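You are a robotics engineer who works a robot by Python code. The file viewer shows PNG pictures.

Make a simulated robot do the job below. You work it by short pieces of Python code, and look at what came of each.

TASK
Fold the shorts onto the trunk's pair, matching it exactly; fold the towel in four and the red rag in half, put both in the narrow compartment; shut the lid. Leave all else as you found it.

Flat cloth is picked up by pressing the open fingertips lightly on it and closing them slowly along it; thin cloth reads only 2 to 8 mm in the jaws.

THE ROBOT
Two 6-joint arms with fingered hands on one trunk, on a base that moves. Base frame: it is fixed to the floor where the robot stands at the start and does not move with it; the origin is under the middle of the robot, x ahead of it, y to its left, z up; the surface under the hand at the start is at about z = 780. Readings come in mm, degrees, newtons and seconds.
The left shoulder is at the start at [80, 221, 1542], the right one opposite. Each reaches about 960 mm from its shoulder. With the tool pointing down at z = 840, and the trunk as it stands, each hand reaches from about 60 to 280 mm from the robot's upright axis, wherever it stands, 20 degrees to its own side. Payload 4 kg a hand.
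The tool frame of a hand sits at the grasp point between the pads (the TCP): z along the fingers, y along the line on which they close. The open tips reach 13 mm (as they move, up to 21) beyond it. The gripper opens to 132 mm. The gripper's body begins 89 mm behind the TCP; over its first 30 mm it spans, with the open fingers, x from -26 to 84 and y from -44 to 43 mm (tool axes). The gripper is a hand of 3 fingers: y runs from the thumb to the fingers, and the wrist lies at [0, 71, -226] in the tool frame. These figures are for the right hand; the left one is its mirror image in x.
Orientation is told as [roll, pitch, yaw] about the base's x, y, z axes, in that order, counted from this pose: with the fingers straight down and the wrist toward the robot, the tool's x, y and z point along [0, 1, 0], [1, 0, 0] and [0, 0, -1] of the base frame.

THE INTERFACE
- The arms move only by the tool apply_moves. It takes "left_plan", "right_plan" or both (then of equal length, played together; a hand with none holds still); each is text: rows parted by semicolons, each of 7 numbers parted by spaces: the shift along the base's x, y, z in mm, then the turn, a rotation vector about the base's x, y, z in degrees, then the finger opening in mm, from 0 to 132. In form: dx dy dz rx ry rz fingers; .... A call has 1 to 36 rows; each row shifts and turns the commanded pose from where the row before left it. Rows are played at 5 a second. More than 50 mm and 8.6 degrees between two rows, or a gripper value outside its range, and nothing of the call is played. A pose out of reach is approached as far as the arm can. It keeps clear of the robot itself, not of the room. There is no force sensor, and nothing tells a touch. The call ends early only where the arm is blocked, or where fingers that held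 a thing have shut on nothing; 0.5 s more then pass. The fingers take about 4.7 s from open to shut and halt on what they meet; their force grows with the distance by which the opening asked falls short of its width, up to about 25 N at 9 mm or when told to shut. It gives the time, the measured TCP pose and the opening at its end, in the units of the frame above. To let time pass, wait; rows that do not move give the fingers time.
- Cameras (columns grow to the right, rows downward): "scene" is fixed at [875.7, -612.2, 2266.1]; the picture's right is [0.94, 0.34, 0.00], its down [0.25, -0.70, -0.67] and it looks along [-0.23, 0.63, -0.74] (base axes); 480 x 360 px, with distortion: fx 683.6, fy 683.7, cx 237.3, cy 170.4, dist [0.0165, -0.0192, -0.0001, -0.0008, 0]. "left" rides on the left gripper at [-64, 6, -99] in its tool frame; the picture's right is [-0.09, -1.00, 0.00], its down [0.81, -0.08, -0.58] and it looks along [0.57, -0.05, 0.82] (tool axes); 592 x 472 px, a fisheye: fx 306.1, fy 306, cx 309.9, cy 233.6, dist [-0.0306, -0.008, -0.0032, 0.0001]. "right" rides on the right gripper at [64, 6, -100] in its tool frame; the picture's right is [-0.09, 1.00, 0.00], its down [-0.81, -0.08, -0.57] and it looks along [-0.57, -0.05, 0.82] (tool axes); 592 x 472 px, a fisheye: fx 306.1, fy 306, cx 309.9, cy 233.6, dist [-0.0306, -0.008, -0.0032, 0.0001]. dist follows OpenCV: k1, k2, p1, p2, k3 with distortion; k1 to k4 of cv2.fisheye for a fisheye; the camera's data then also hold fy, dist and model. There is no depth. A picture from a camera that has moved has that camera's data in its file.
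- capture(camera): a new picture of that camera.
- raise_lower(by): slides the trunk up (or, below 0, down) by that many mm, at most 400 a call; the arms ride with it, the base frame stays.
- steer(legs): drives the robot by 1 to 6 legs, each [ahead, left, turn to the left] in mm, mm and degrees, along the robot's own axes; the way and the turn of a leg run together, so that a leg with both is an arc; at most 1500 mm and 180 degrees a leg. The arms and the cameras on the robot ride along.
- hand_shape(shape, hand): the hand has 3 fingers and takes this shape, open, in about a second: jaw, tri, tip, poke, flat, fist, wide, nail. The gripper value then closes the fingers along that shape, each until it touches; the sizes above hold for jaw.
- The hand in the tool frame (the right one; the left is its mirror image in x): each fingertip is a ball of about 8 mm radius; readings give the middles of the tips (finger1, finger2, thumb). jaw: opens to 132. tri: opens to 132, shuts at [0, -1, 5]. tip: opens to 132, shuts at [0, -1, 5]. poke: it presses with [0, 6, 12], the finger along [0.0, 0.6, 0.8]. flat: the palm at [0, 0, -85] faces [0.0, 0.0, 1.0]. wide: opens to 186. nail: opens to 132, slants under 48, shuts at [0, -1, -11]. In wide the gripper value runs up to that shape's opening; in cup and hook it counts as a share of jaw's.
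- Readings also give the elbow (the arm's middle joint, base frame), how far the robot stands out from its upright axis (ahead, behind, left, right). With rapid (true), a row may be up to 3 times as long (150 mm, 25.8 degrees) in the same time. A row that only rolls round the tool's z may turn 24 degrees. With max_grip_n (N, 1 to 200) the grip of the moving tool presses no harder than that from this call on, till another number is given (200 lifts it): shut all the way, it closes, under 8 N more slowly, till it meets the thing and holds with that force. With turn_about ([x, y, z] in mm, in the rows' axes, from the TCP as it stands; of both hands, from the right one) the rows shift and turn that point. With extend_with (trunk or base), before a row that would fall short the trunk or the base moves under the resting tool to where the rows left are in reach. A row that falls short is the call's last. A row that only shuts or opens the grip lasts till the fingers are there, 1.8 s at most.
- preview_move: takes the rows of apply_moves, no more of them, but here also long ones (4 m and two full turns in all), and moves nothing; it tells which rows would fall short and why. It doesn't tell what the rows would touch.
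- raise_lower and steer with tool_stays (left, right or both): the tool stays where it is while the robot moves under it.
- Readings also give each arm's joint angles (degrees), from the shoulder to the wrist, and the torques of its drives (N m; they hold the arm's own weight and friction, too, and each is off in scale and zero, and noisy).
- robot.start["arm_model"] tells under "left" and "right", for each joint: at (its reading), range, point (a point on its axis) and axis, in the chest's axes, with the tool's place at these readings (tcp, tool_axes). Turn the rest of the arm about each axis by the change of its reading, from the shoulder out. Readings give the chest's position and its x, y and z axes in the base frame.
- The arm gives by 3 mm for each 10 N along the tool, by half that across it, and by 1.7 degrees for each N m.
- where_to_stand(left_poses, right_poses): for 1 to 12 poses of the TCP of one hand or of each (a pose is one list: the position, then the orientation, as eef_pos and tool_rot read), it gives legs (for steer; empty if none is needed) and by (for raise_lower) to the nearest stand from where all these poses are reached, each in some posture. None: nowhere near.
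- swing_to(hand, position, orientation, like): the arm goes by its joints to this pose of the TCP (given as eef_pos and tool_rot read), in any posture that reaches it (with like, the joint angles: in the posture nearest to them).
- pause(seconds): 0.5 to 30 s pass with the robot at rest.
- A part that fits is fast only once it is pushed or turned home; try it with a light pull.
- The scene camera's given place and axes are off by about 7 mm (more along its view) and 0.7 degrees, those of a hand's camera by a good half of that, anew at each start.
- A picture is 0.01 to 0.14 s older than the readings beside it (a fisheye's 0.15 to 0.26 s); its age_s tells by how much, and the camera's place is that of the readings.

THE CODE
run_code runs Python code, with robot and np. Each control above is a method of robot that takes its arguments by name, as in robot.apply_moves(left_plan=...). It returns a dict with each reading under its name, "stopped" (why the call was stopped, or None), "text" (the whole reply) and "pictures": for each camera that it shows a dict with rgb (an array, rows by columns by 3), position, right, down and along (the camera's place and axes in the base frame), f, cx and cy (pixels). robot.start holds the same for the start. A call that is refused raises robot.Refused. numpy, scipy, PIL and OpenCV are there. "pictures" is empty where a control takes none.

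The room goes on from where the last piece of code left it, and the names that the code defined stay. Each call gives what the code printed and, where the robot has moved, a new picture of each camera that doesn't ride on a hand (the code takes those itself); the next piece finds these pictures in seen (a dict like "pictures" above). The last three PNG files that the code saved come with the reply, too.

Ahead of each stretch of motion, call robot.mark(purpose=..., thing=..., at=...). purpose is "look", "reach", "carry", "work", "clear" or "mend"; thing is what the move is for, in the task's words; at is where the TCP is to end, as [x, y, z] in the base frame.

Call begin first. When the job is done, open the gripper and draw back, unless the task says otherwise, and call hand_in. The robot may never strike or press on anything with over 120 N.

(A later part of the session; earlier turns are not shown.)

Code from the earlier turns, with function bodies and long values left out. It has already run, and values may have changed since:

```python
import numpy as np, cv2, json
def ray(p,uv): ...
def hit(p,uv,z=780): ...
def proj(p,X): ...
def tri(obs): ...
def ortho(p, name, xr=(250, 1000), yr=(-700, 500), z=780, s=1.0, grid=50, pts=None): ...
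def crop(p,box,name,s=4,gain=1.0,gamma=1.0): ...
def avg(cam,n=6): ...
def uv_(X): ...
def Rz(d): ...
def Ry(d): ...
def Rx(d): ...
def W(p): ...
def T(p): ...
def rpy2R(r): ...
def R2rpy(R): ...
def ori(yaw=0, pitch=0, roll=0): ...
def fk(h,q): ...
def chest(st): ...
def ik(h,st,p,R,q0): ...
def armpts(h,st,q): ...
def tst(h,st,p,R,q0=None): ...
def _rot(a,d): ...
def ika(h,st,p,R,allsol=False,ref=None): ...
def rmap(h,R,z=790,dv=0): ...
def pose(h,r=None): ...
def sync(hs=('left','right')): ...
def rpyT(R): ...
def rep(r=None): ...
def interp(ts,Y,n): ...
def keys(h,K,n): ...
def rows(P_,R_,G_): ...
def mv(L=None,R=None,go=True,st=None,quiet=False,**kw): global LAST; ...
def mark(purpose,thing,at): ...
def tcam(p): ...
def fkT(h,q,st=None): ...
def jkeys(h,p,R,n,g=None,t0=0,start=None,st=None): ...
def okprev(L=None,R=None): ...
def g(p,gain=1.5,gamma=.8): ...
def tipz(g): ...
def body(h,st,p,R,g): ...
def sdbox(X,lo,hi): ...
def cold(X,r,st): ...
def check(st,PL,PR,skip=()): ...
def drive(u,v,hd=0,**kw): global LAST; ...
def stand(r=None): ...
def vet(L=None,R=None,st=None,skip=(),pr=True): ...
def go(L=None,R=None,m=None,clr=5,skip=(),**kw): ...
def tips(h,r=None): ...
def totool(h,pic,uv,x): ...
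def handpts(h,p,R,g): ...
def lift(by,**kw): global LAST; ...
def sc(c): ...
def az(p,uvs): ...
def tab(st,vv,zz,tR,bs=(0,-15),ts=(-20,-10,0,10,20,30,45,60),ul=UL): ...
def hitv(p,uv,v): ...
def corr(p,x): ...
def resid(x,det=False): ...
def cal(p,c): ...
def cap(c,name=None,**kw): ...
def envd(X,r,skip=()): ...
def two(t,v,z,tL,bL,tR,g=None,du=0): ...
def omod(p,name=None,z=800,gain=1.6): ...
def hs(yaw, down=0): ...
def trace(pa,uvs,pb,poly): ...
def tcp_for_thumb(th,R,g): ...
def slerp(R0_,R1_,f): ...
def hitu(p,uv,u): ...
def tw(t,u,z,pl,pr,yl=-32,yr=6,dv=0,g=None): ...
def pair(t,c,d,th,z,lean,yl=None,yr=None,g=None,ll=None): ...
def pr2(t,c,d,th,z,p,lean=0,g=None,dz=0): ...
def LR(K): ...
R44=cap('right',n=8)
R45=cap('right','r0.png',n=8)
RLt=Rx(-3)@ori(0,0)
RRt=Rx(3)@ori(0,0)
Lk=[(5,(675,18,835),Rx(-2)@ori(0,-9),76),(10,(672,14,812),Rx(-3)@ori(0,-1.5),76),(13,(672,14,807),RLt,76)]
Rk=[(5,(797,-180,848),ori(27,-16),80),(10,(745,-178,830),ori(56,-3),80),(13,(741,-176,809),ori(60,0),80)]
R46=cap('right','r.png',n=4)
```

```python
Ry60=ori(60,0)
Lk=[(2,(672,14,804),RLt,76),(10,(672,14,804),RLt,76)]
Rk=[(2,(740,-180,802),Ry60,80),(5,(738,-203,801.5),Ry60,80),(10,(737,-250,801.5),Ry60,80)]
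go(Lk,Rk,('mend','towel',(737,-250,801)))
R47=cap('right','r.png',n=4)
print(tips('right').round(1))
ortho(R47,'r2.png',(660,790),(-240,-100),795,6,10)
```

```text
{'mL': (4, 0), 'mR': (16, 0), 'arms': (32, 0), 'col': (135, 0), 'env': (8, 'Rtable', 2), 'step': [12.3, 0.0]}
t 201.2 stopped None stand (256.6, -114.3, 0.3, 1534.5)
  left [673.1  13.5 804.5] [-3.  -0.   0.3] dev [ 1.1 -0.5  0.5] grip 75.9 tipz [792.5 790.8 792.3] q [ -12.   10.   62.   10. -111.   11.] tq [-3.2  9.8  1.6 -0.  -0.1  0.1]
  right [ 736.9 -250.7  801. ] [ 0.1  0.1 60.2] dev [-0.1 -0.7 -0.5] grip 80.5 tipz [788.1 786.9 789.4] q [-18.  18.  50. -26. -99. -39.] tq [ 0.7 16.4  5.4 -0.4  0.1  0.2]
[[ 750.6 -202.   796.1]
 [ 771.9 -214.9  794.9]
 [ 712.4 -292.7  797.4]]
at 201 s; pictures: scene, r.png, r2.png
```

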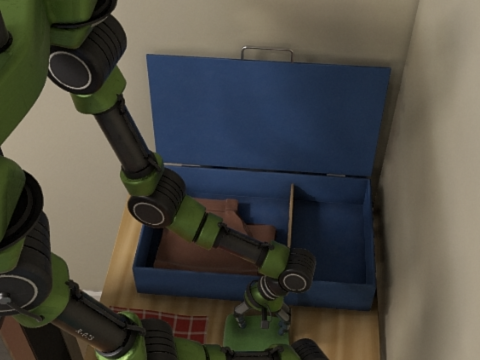

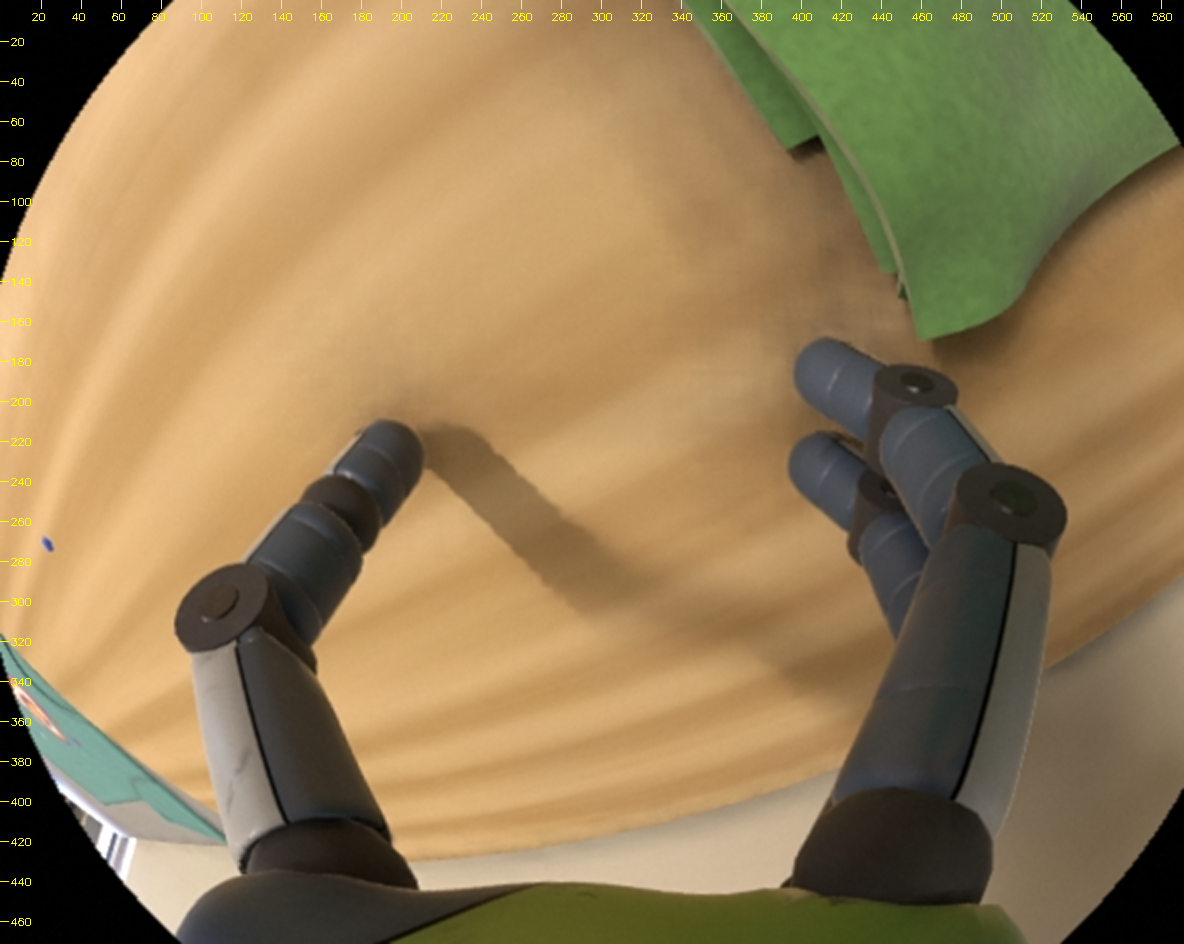

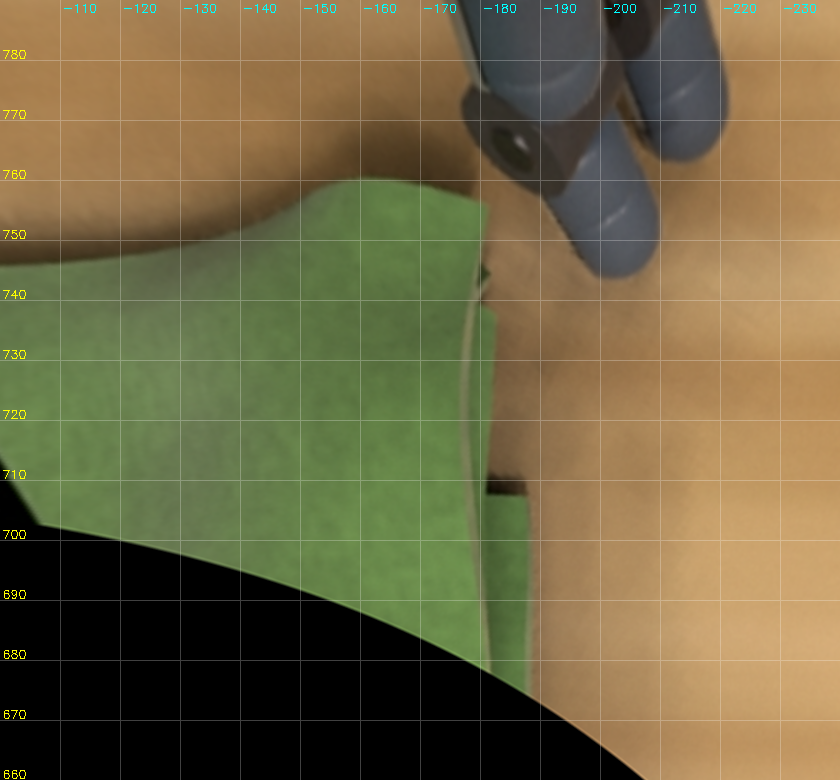

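```python
R47=cap('right',n=10)
crop(R47,(330,0,530,190),'r.png',6,gain=1.5,gamma=0.8)
print(tri([(R47,(458,169)),(R45,(82.5,279))]))
for z in (784,788,792,798,804): print(z,hit(R47,[(393,74),(445,135),(450,148)],z).round(0).tolist())
print(R47['position'])
```

```text
(array([ 746.7, -183.3,  806.9]), [1.2, 1.2])
784 [[710.0, -186.0, 784.0], [744.0, -178.0, 784.0], [751.0, -179.0, 784.0]]
788 [[709.0, -186.0, 788.0], [742.0, -179.0, 788.0], [748.0, -179.0, 788.0]]
792 [[708.0, -187.0, 792.0], [740.0, -180.0, 792.0], [746.0, -180.0, 792.0]]
798 [[707.0, -188.0, 798.0], [737.0, -181.0, 798.0], [743.0, -182.0, 798.0]]
804 [[705.0, -189.0, 804.0], [734.0, -183.0, 804.0], [740.0, -183.0, 804.0]]
[ 684.49940693 -206.70408189  904.60914671]
at 201 s; pictures: r.png
```

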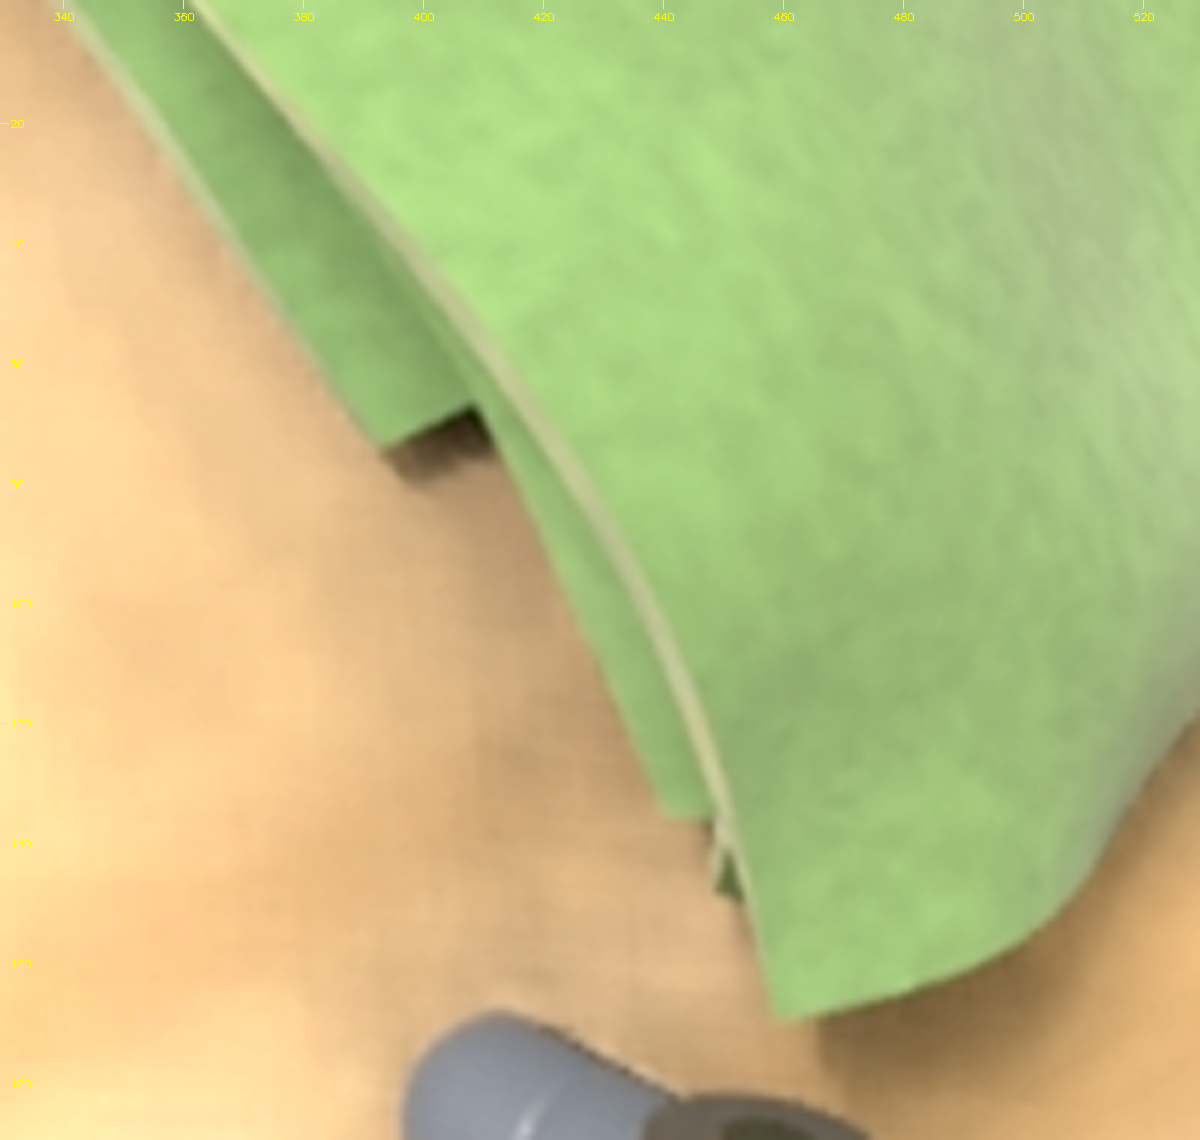

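```python
Rk=[(3,(730,-243,826),ori(48,-3),78),(8,(680,-180,836),Rx(2)@ori(12,-6),72),(11,(659,-158,816),Rx(3)@ori(0,-1),72),(14,(659,-158,802.5),RRt,72)]
Lk=[(11,(672,14,804),RLt,76),(14,(672,14,802),RLt,76)]
go(Lk,Rk,('reach','towel',(659,-158,803)))
R48=cap('right','r.png',n=4); print(tips('right').round(1))
```

```text
{'mL': (4, 0), 'mR': (3, 6), 'arms': (13, 12), 'col': (128, 9), 'env': (7, 'Ltable', 14), 'step': [19.8, 8.3]}
t 204.6 stopped None stand (256.6, -114.3, 0.3, 1534.7)
  left [673.3  13.4 803.3] [-3.   0.   0.2] dev [ 1.3 -0.6  1.3] grip 74.6 tipz [791.3 790.7 791.1] q [ -12.   10.   61.   10. -110.   11.] tq [-1.6  9.3  0.5  0.2 -0.3  0. ]
  right [ 659.7 -158.7  807.7] [ 3.1 -0.1 -0. ] dev [ 0.7 -0.7  5.2] grip 70.6 tipz [795.7 794.1 794.8] q [ -22.   11.   61.   17. -108.   21.] tq [-0.7  8.4  2.   0.4  1.1  0.1]
[[ 703.2 -146.4  803.7]
 [ 703.6 -170.2  802.1]
 [ 614.7 -158.1  802.8]]
at 205 s; pictures: scene, r.png
```

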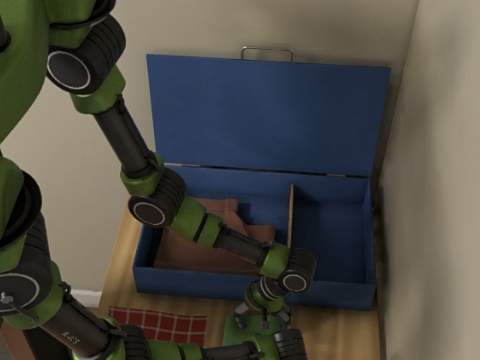

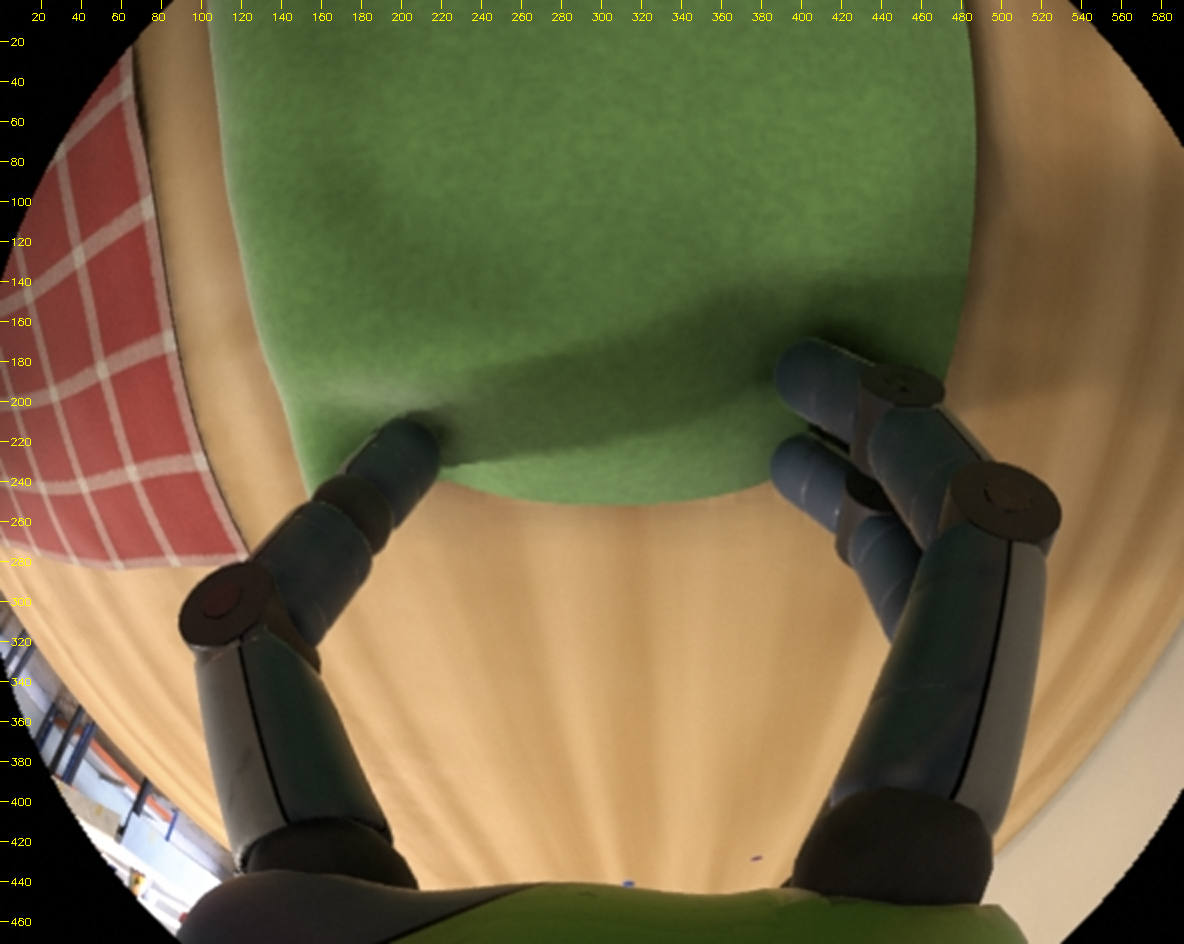

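```python
Lk=[(1,(672,14,802),RLt,74),(14,(672,14,802),RLt,14),(16,(672,14,802),RLt,0)]
Rk=[(1,(659,-158,805.5),RRt,70),(14,(659,-158,805.5),RRt,14),(16,(659,-158,805.5),RRt,0)]
go(Lk,Rk,('reach','towel',(665,-72,804)))
L49=cap('left','l.png'); R49=cap('right','r.png')
```

```text
{'mL': (5, 0), 'mR': (7, 1), 'arms': (13, 0), 'col': (133, 0), 'env': (7, 'Ltable', 0), 'step': [3.0, 0.0]}
t 210.0 stopped None stand (256.6, -114.3, 0.3, 1534.5)
  left [672.6  13.3 802.6] [-3.1  0.   0.3] dev [ 0.6 -0.7  0.6] grip 26.7 tipz [791.3 790.1 793.5] q [ -12.   10.   62.   11. -110.   11.] tq [-2.3 11.   2.1 -0.3  0.   0.1]
  right [ 659.2 -157.8  808.5] [ 3.2 -0.1 -0. ] dev [0.2 0.2 3. ] grip 27.4 tipz [796.6 795.6 798.4] q [ -22.   11.   61.   18. -108.   22.] tq [ 0.4 10.9  3.3 -0.3  0.3  0.4]
at 210 s; pictures: scene, l.png, r.png
```

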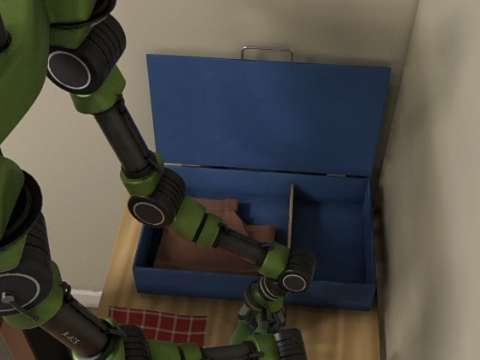

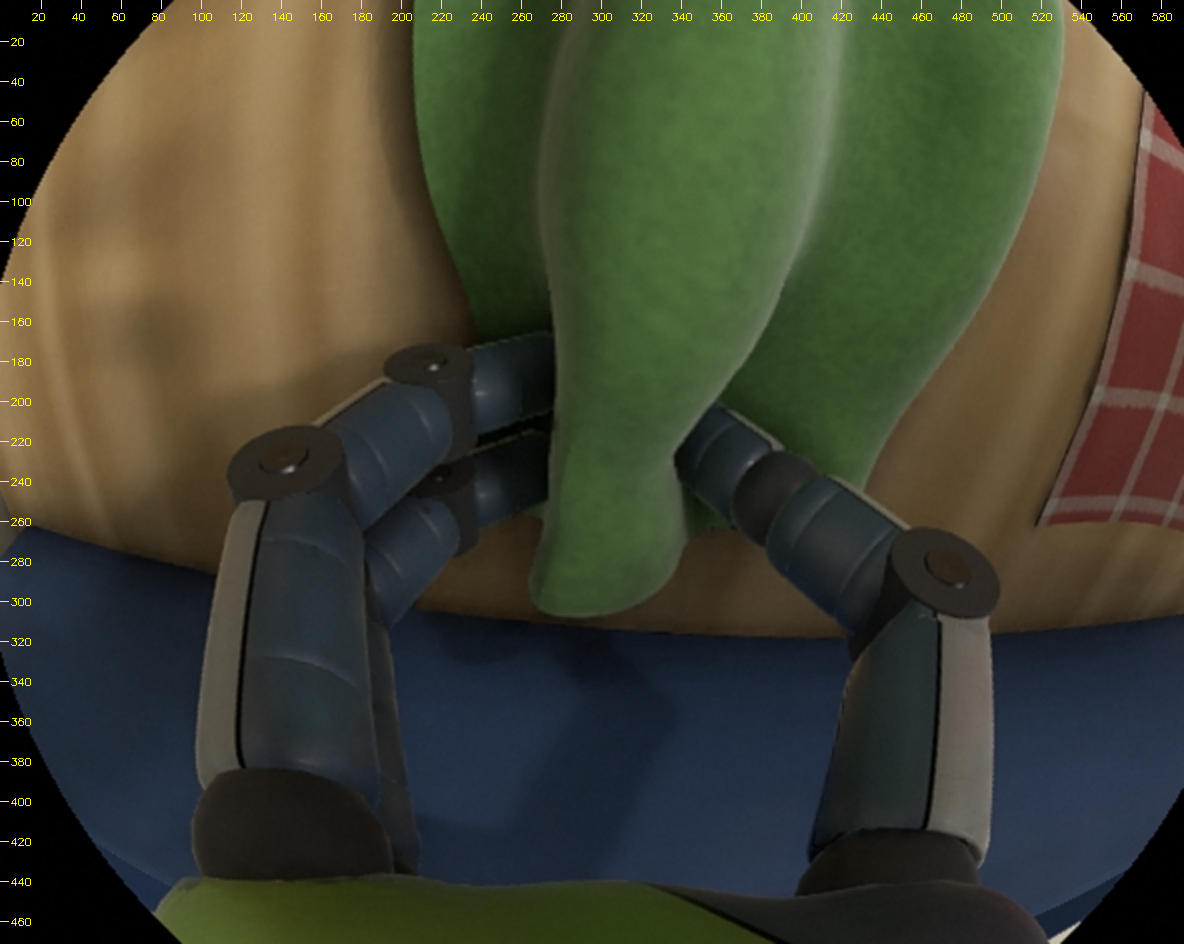

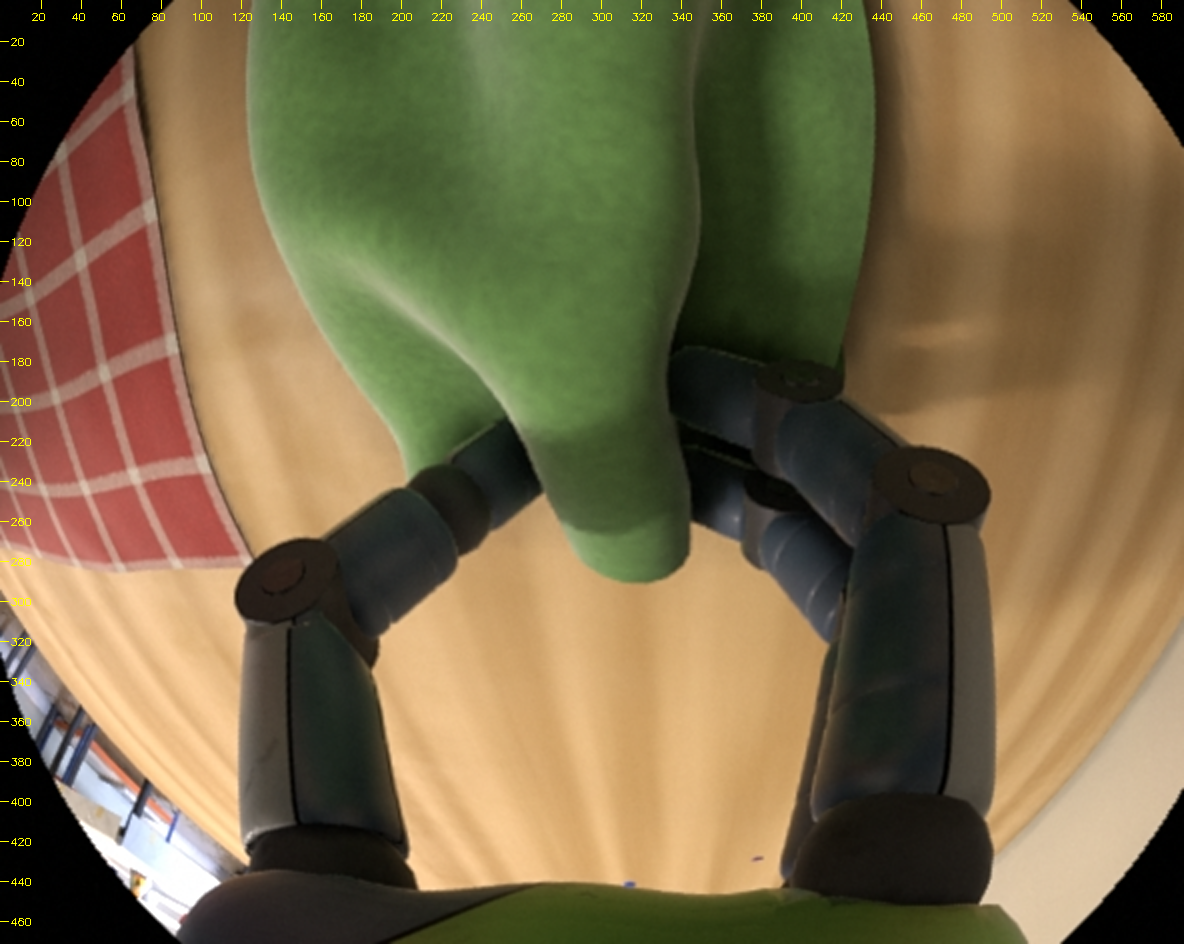

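```python
def tp(t,u,v,z,p,g=None,d=172,du=13,dz=-3):
    return (t,(u+du/2,v+d/2,z+dz/2),Ry(p)@Rx(-3)@ori(0,0),g),(t,(u-du/2,v-d/2,z-dz/2),Ry(p)@Rx(3)@ori(0,0),g)
K=[tp(3,667,-72,833,-6),tp(7,700,-72,905,-26),tp(11,760,-52,962,-39),tp(15,820,14,978,-43)]
Lk,Rk=LR(K); go(Lk,Rk,('carry','towel',(840,265,978)))
L50=cap('left','l.png'); R50=cap('right','r.png'); S50=cap('scene',n=6); crop(S50,(260,210,400,360),'s.png',6,gain=1.5)
```

```text
{'mL': (3, 2), 'mR': (5, 3), 'arms': (13, 0), 'col': (102, 8), 'env': (7, 'Ltable', 0), 'step': [30.1, 5.8]}
t 213.6 stopped None stand (256.6, -114.3, 0.3, 1534.5)
  left [827.3  99.6 974.3] [ -3.2 -43.    0.2] dev [ 0.8 -0.4 -2.2] grip 23.1 tipz [975.9 975.7 959.6] q [  0.   1. 100.   2. -98.  -2.] tq [-2.2 10.8  4.8 -0.3  0.4  0.1]
  right [812.9 -72.4 979.1] [  3.  -42.8   0.2] dev [-0.6 -0.4 -0.4] grip 23.4 tipz [980.9 980.2 961.7] q [-33.  10.  90.   0. -96.  31.] tq [ 0.8 15.4  7.8 -0.4  0.8  0.3]
at 214 s; pictures: scene, l.png, r.png, s.png
```

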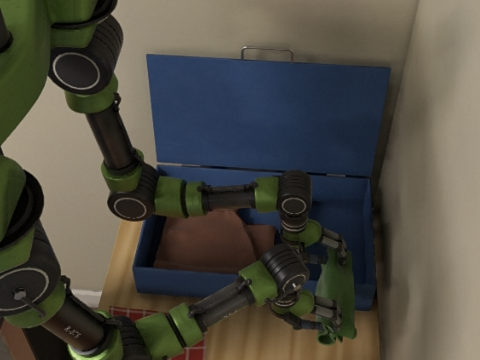

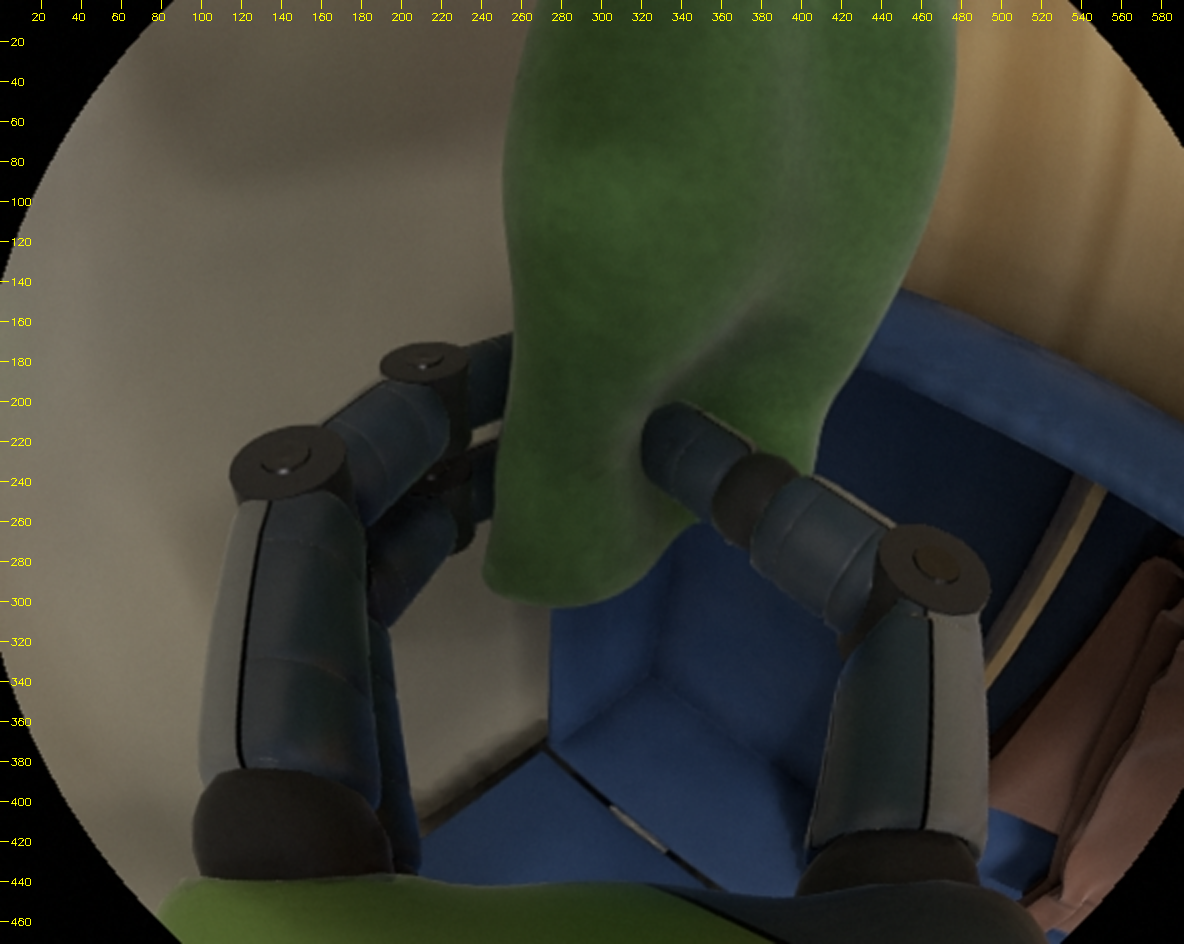

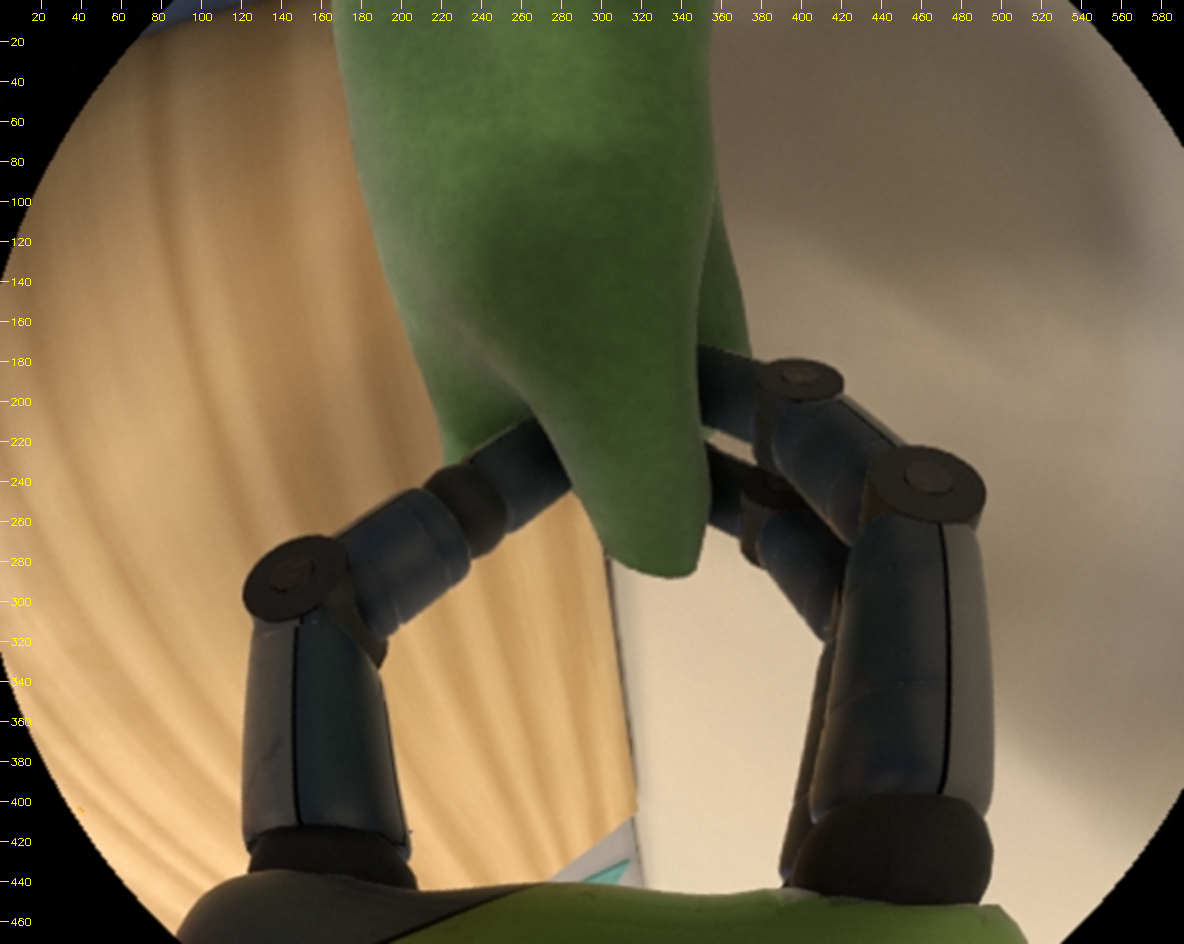

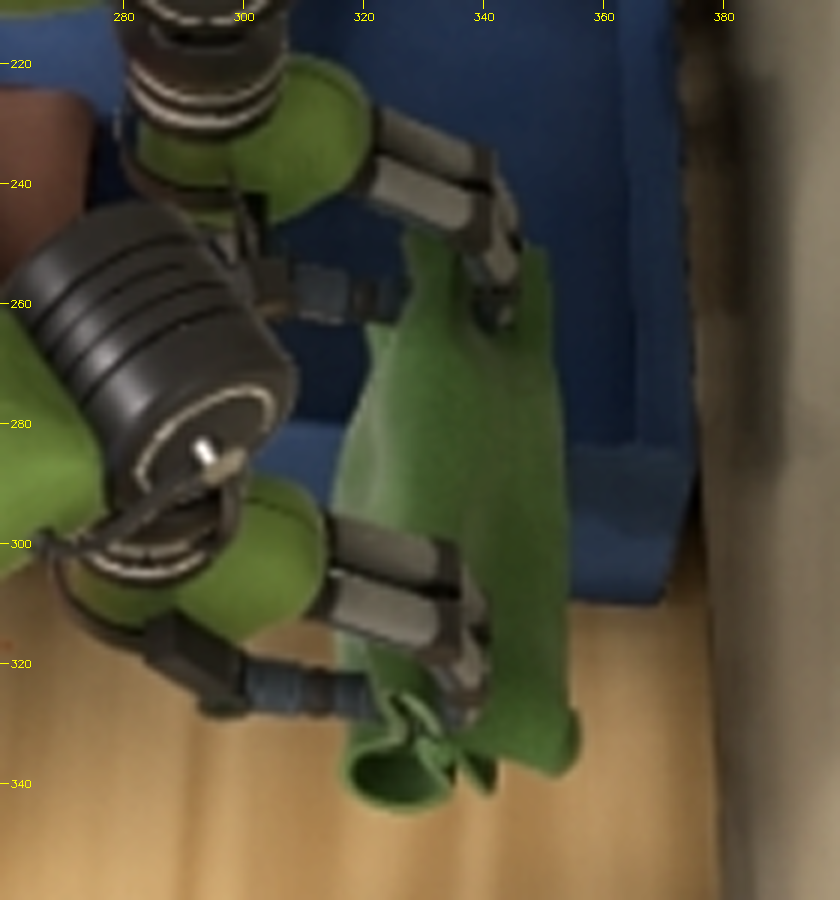

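```python
st=(277,137,0,1534.5)
print(check(st,(pose('left')[0]+[20,251,0],pose('left')[1],23),(pose('right')[0]+[20,251,0],pose('right')[1],23)))
mark('carry','towel',(840,265,978))
drive(277,137,0); sync()
L51=cap('left','l.png'); R51=cap('right','r.png'); S51=cap('scene',n=6); crop(S51,(250,130,400,300),'s.png',6,gain=1.5)
```

```text
{'mL': 17, 'mR': 19, 'arms': 13, 'col': 124, 'env': ('Llid', 44)}
t 216.4 stopped None stand (276.9, 138.8, -0.1, 1534.5)
  left [849.7 348.3 974. ] [ -3.3 -43.   -0. ] dev [ 1.4 -0.9 -2.5] grip 23.1 tipz [975.6 975.4 959.3] q [  0.   1. 100.   2. -98.  -2.] tq [-2.1 10.8  4.9 -0.1  0.2  0.1]
  right [834.8 175.8 978.5] [  2.9 -42.8   0.1] dev [ 0.7 -1.4 -1. ] grip 23.4 tipz [980.3 979.7 961.1] q [-33.  10.  90.   0. -96.  31.] tq [ 0.9 15.2  7.9 -0.4  0.6  0.4]
at 216 s; pictures: scene, l.png, r.png, s.png
```

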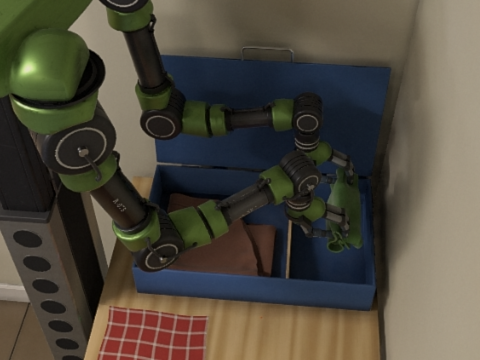

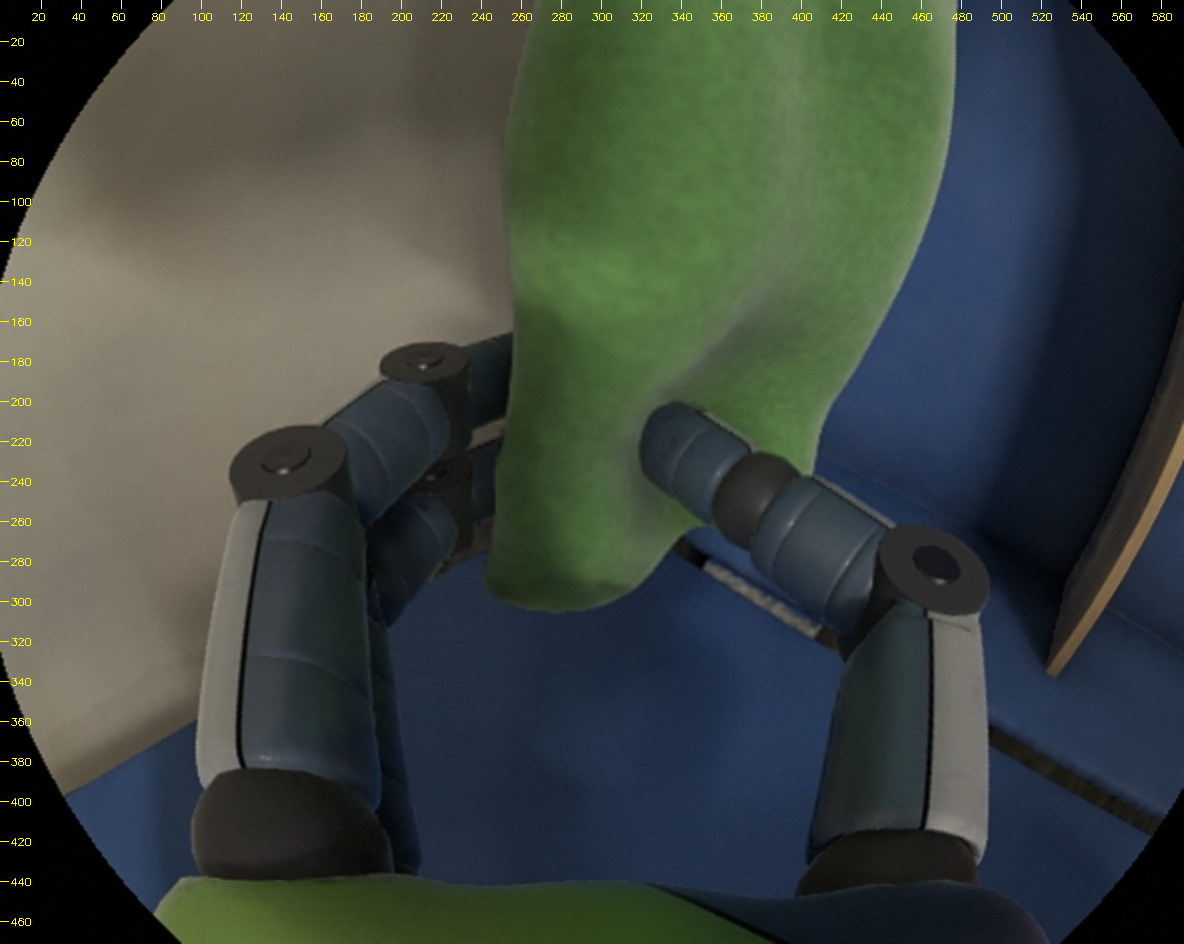

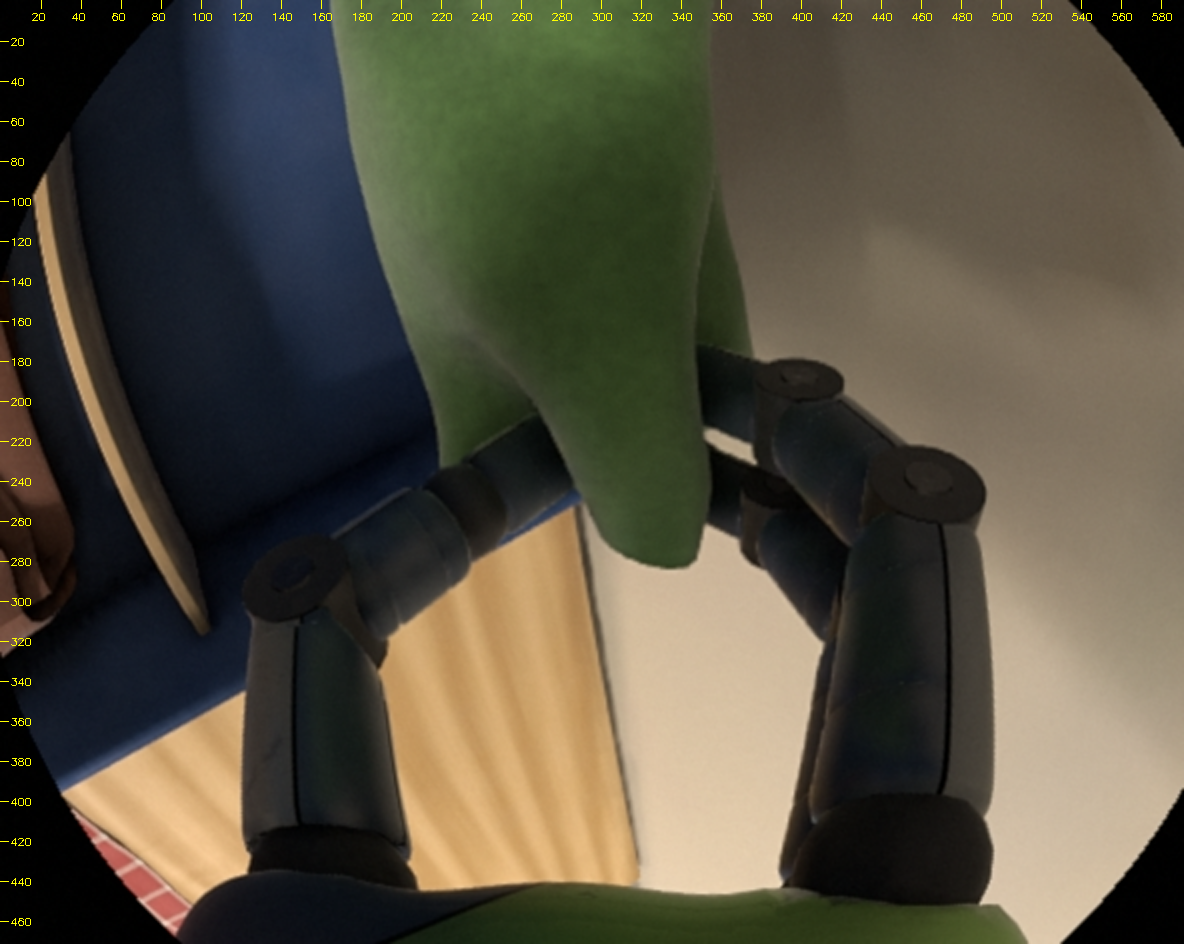

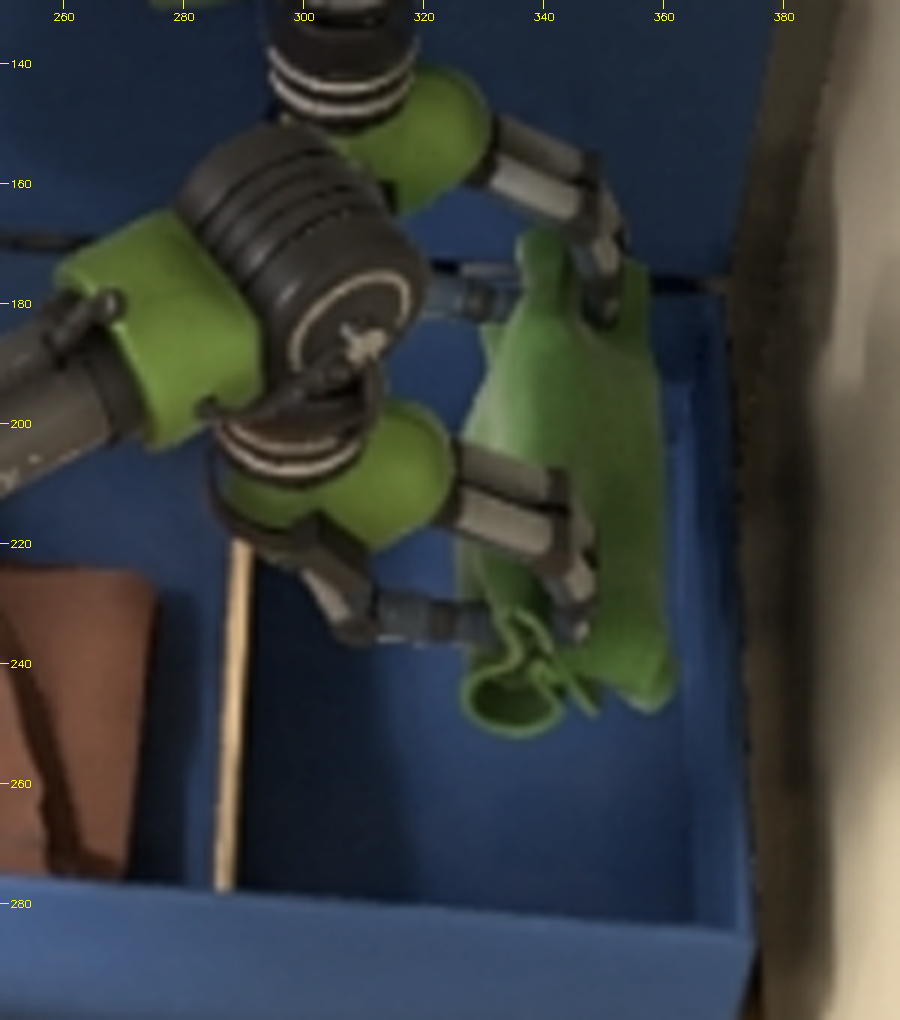

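```python
print(hit(L51,[(526,337),(588,213)],857).round(0).tolist(), hit(R51,[(102,316),(25,130)],857).round(0).tolist())
for cz in (1534.5,1510,1490):
  st=(276.9,138.8,-0.1,cz)
  for (u,z,p,g_) in ((850,812,-10,25),(850,812,-14,25),(850,812,-18,25),(826,816,-12,75),(826,816,-16,75)):
    a,b=tp(0,u,265,z,p,g_)
    print(cz,u,z,p,g_,check(st,(np.array(a[1]),a[2],g_),(np.array(b[1]),b[2],g_),('table',)))
```

```text
[[726.0, 433.0, 857.0], [731.0, 329.0, 857.0]] [[726.0, 101.0, 857.0], [727.0, 249.0, 857.0]]
1534.5 850 812 -10 25 {'mL': -3, 'mR': -34, 'arms': 13, 'col': 164, 'env': ('Lwallb', 12)}
1534.5 850 812 -14 25 {'mL': 25, 'mR': -22, 'arms': 13, 'col': 162, 'env': ('Ltfar', 28)}
1534.5 850 812 -18 25 {'mL': 25, 'mR': -11, 'arms': 13, 'col': 161, 'env': ('Ltfar', 32)}
1534.5 826 816 -12 75 {'mL': 19, 'mR': -9, 'arms': 13, 'col': 161, 'env': ('Rdiv', 9)}
1534.5 826 816 -16 75 {'mL': 20, 'mR': 34, 'arms': 13, 'col': 157, 'env': ('Rdiv', 7)}
1510 850 812 -10 25 {'mL': 17, 'mR': -19, 'arms': 13, 'col': 165, 'env': ('Lwallb', 12)}
1510 850 812 -14 25 {'mL': 18, 'mR': -6, 'arms': 13, 'col': 164, 'env': ('Ltfar', 28)}
1510 850 812 -18 25 {'mL': 19, 'mR': 31, 'arms': 13, 'col': 159, 'env': ('Ltfar', 32)}
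1510 826 816 -12 75 {'mL': 13, 'mR': 25, 'arms': 13, 'col': 158, 'env': ('Rdiv', 9)}
1510 826 816 -16 75 {'mL': 15, 'mR': 25, 'arms': 13, 'col': 152, 'env': ('Rdiv', 7)}
1490 850 812 -10 25 {'mL': 12, 'mR': -6, 'arms': 13, 'col': 167, 'env': ('Lwallb', 12)}
1490 850 812 -14 25 {'mL': 13, 'mR': 25, 'arms': 13, 'col': 161, 'env': ('Ltfar', 28)}
1490 850 812 -18 25 {'mL': 15, 'mR': 25, 'arms': 13, 'col': 155, 'env': ('Ltfar', 32)}
1490 826 816 -12 75 {'mL': 8, 'mR': 19, 'arms': 13, 'col': 154, 'env': ('Rdiv', 9)}
1490 826 816 -16 75 {'mL': 10, 'mR': 19, 'arms': 13, 'col': 149, 'env': ('Rdiv', 7)}
at 216 s; pictures: none, as the robot has not moved
```

```python
mark('carry','towel',(846,265,815))
lift(-45); sync()
K=[tp(4,857,265,870,-38),tp(7,856,265,838,-32),tp(10,849,265,821,-20,dz=-4),tp(12,846,265,814.5,-13,dz=-5)]
Lk,Rk=LR(K); go(Lk,Rk,None)
L52=cap('left','l.png'); R52=cap('right','r.png'); S52=cap('scene',n=6); crop(S52,(270,170,400,300),'s.png',7,gain=1.8)
```

```text
t 217.5 stopped None stand (276.8, 138.6, -0.1, 1489.7)
  left [849.8 347.1 929.9] [ -3.2 -43.   -0.1] dev [ 0.1 -1.2  0.7] grip 23.1 tipz [931.5 931.3 915.2] q [  0.   1. 100.   2. -98.  -2.] tq [-1.  11.9  4.5 -0.3  0.3  0.1]
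  right [834.9 174.4 934.5] [  3.  -42.8  -0. ] dev [ 0.1 -1.5  0.8] grip 23.4 tipz [936.3 935.6 917.1] q [-33.  10.  90.   0. -96.  31.] tq [ 0.8 16.5  7.8 -0.3  0.7  0.3]
{'mL': (12, 11), 'mR': (19, 0), 'arms': (13, 2), 'col': (125, 0), 'env': (17, 'Ltable', 12), 'step': [21.6, 4.4]}
t 220.5 stopped None stand (276.9, 138.7, -0.1, 1490.1)
  left [854.7 350.7 816.5] [ -3.  -13.8  -0.1] dev [ 2.2 -0.3  4.5] grip 22.8 tipz [809.5 808.5 803.3] q [   0.   24.   55.    2. -104.   -2.] tq [-2.  10.7 -0.9 -0.3 -1.2  0.2]
  right [843.3 180.3 821.7] [  3.5 -14.   -0.2] dev [3.8 1.3 4.7] grip 22.8 tipz [814.5 813.9 808.3] q [-27.  35.  36.  14. -93.  23.] tq [-0.5 12.6  0.   0.5 -0.9  0.3]
at 220 s; pictures: scene, l.png, r.png, s.png
```

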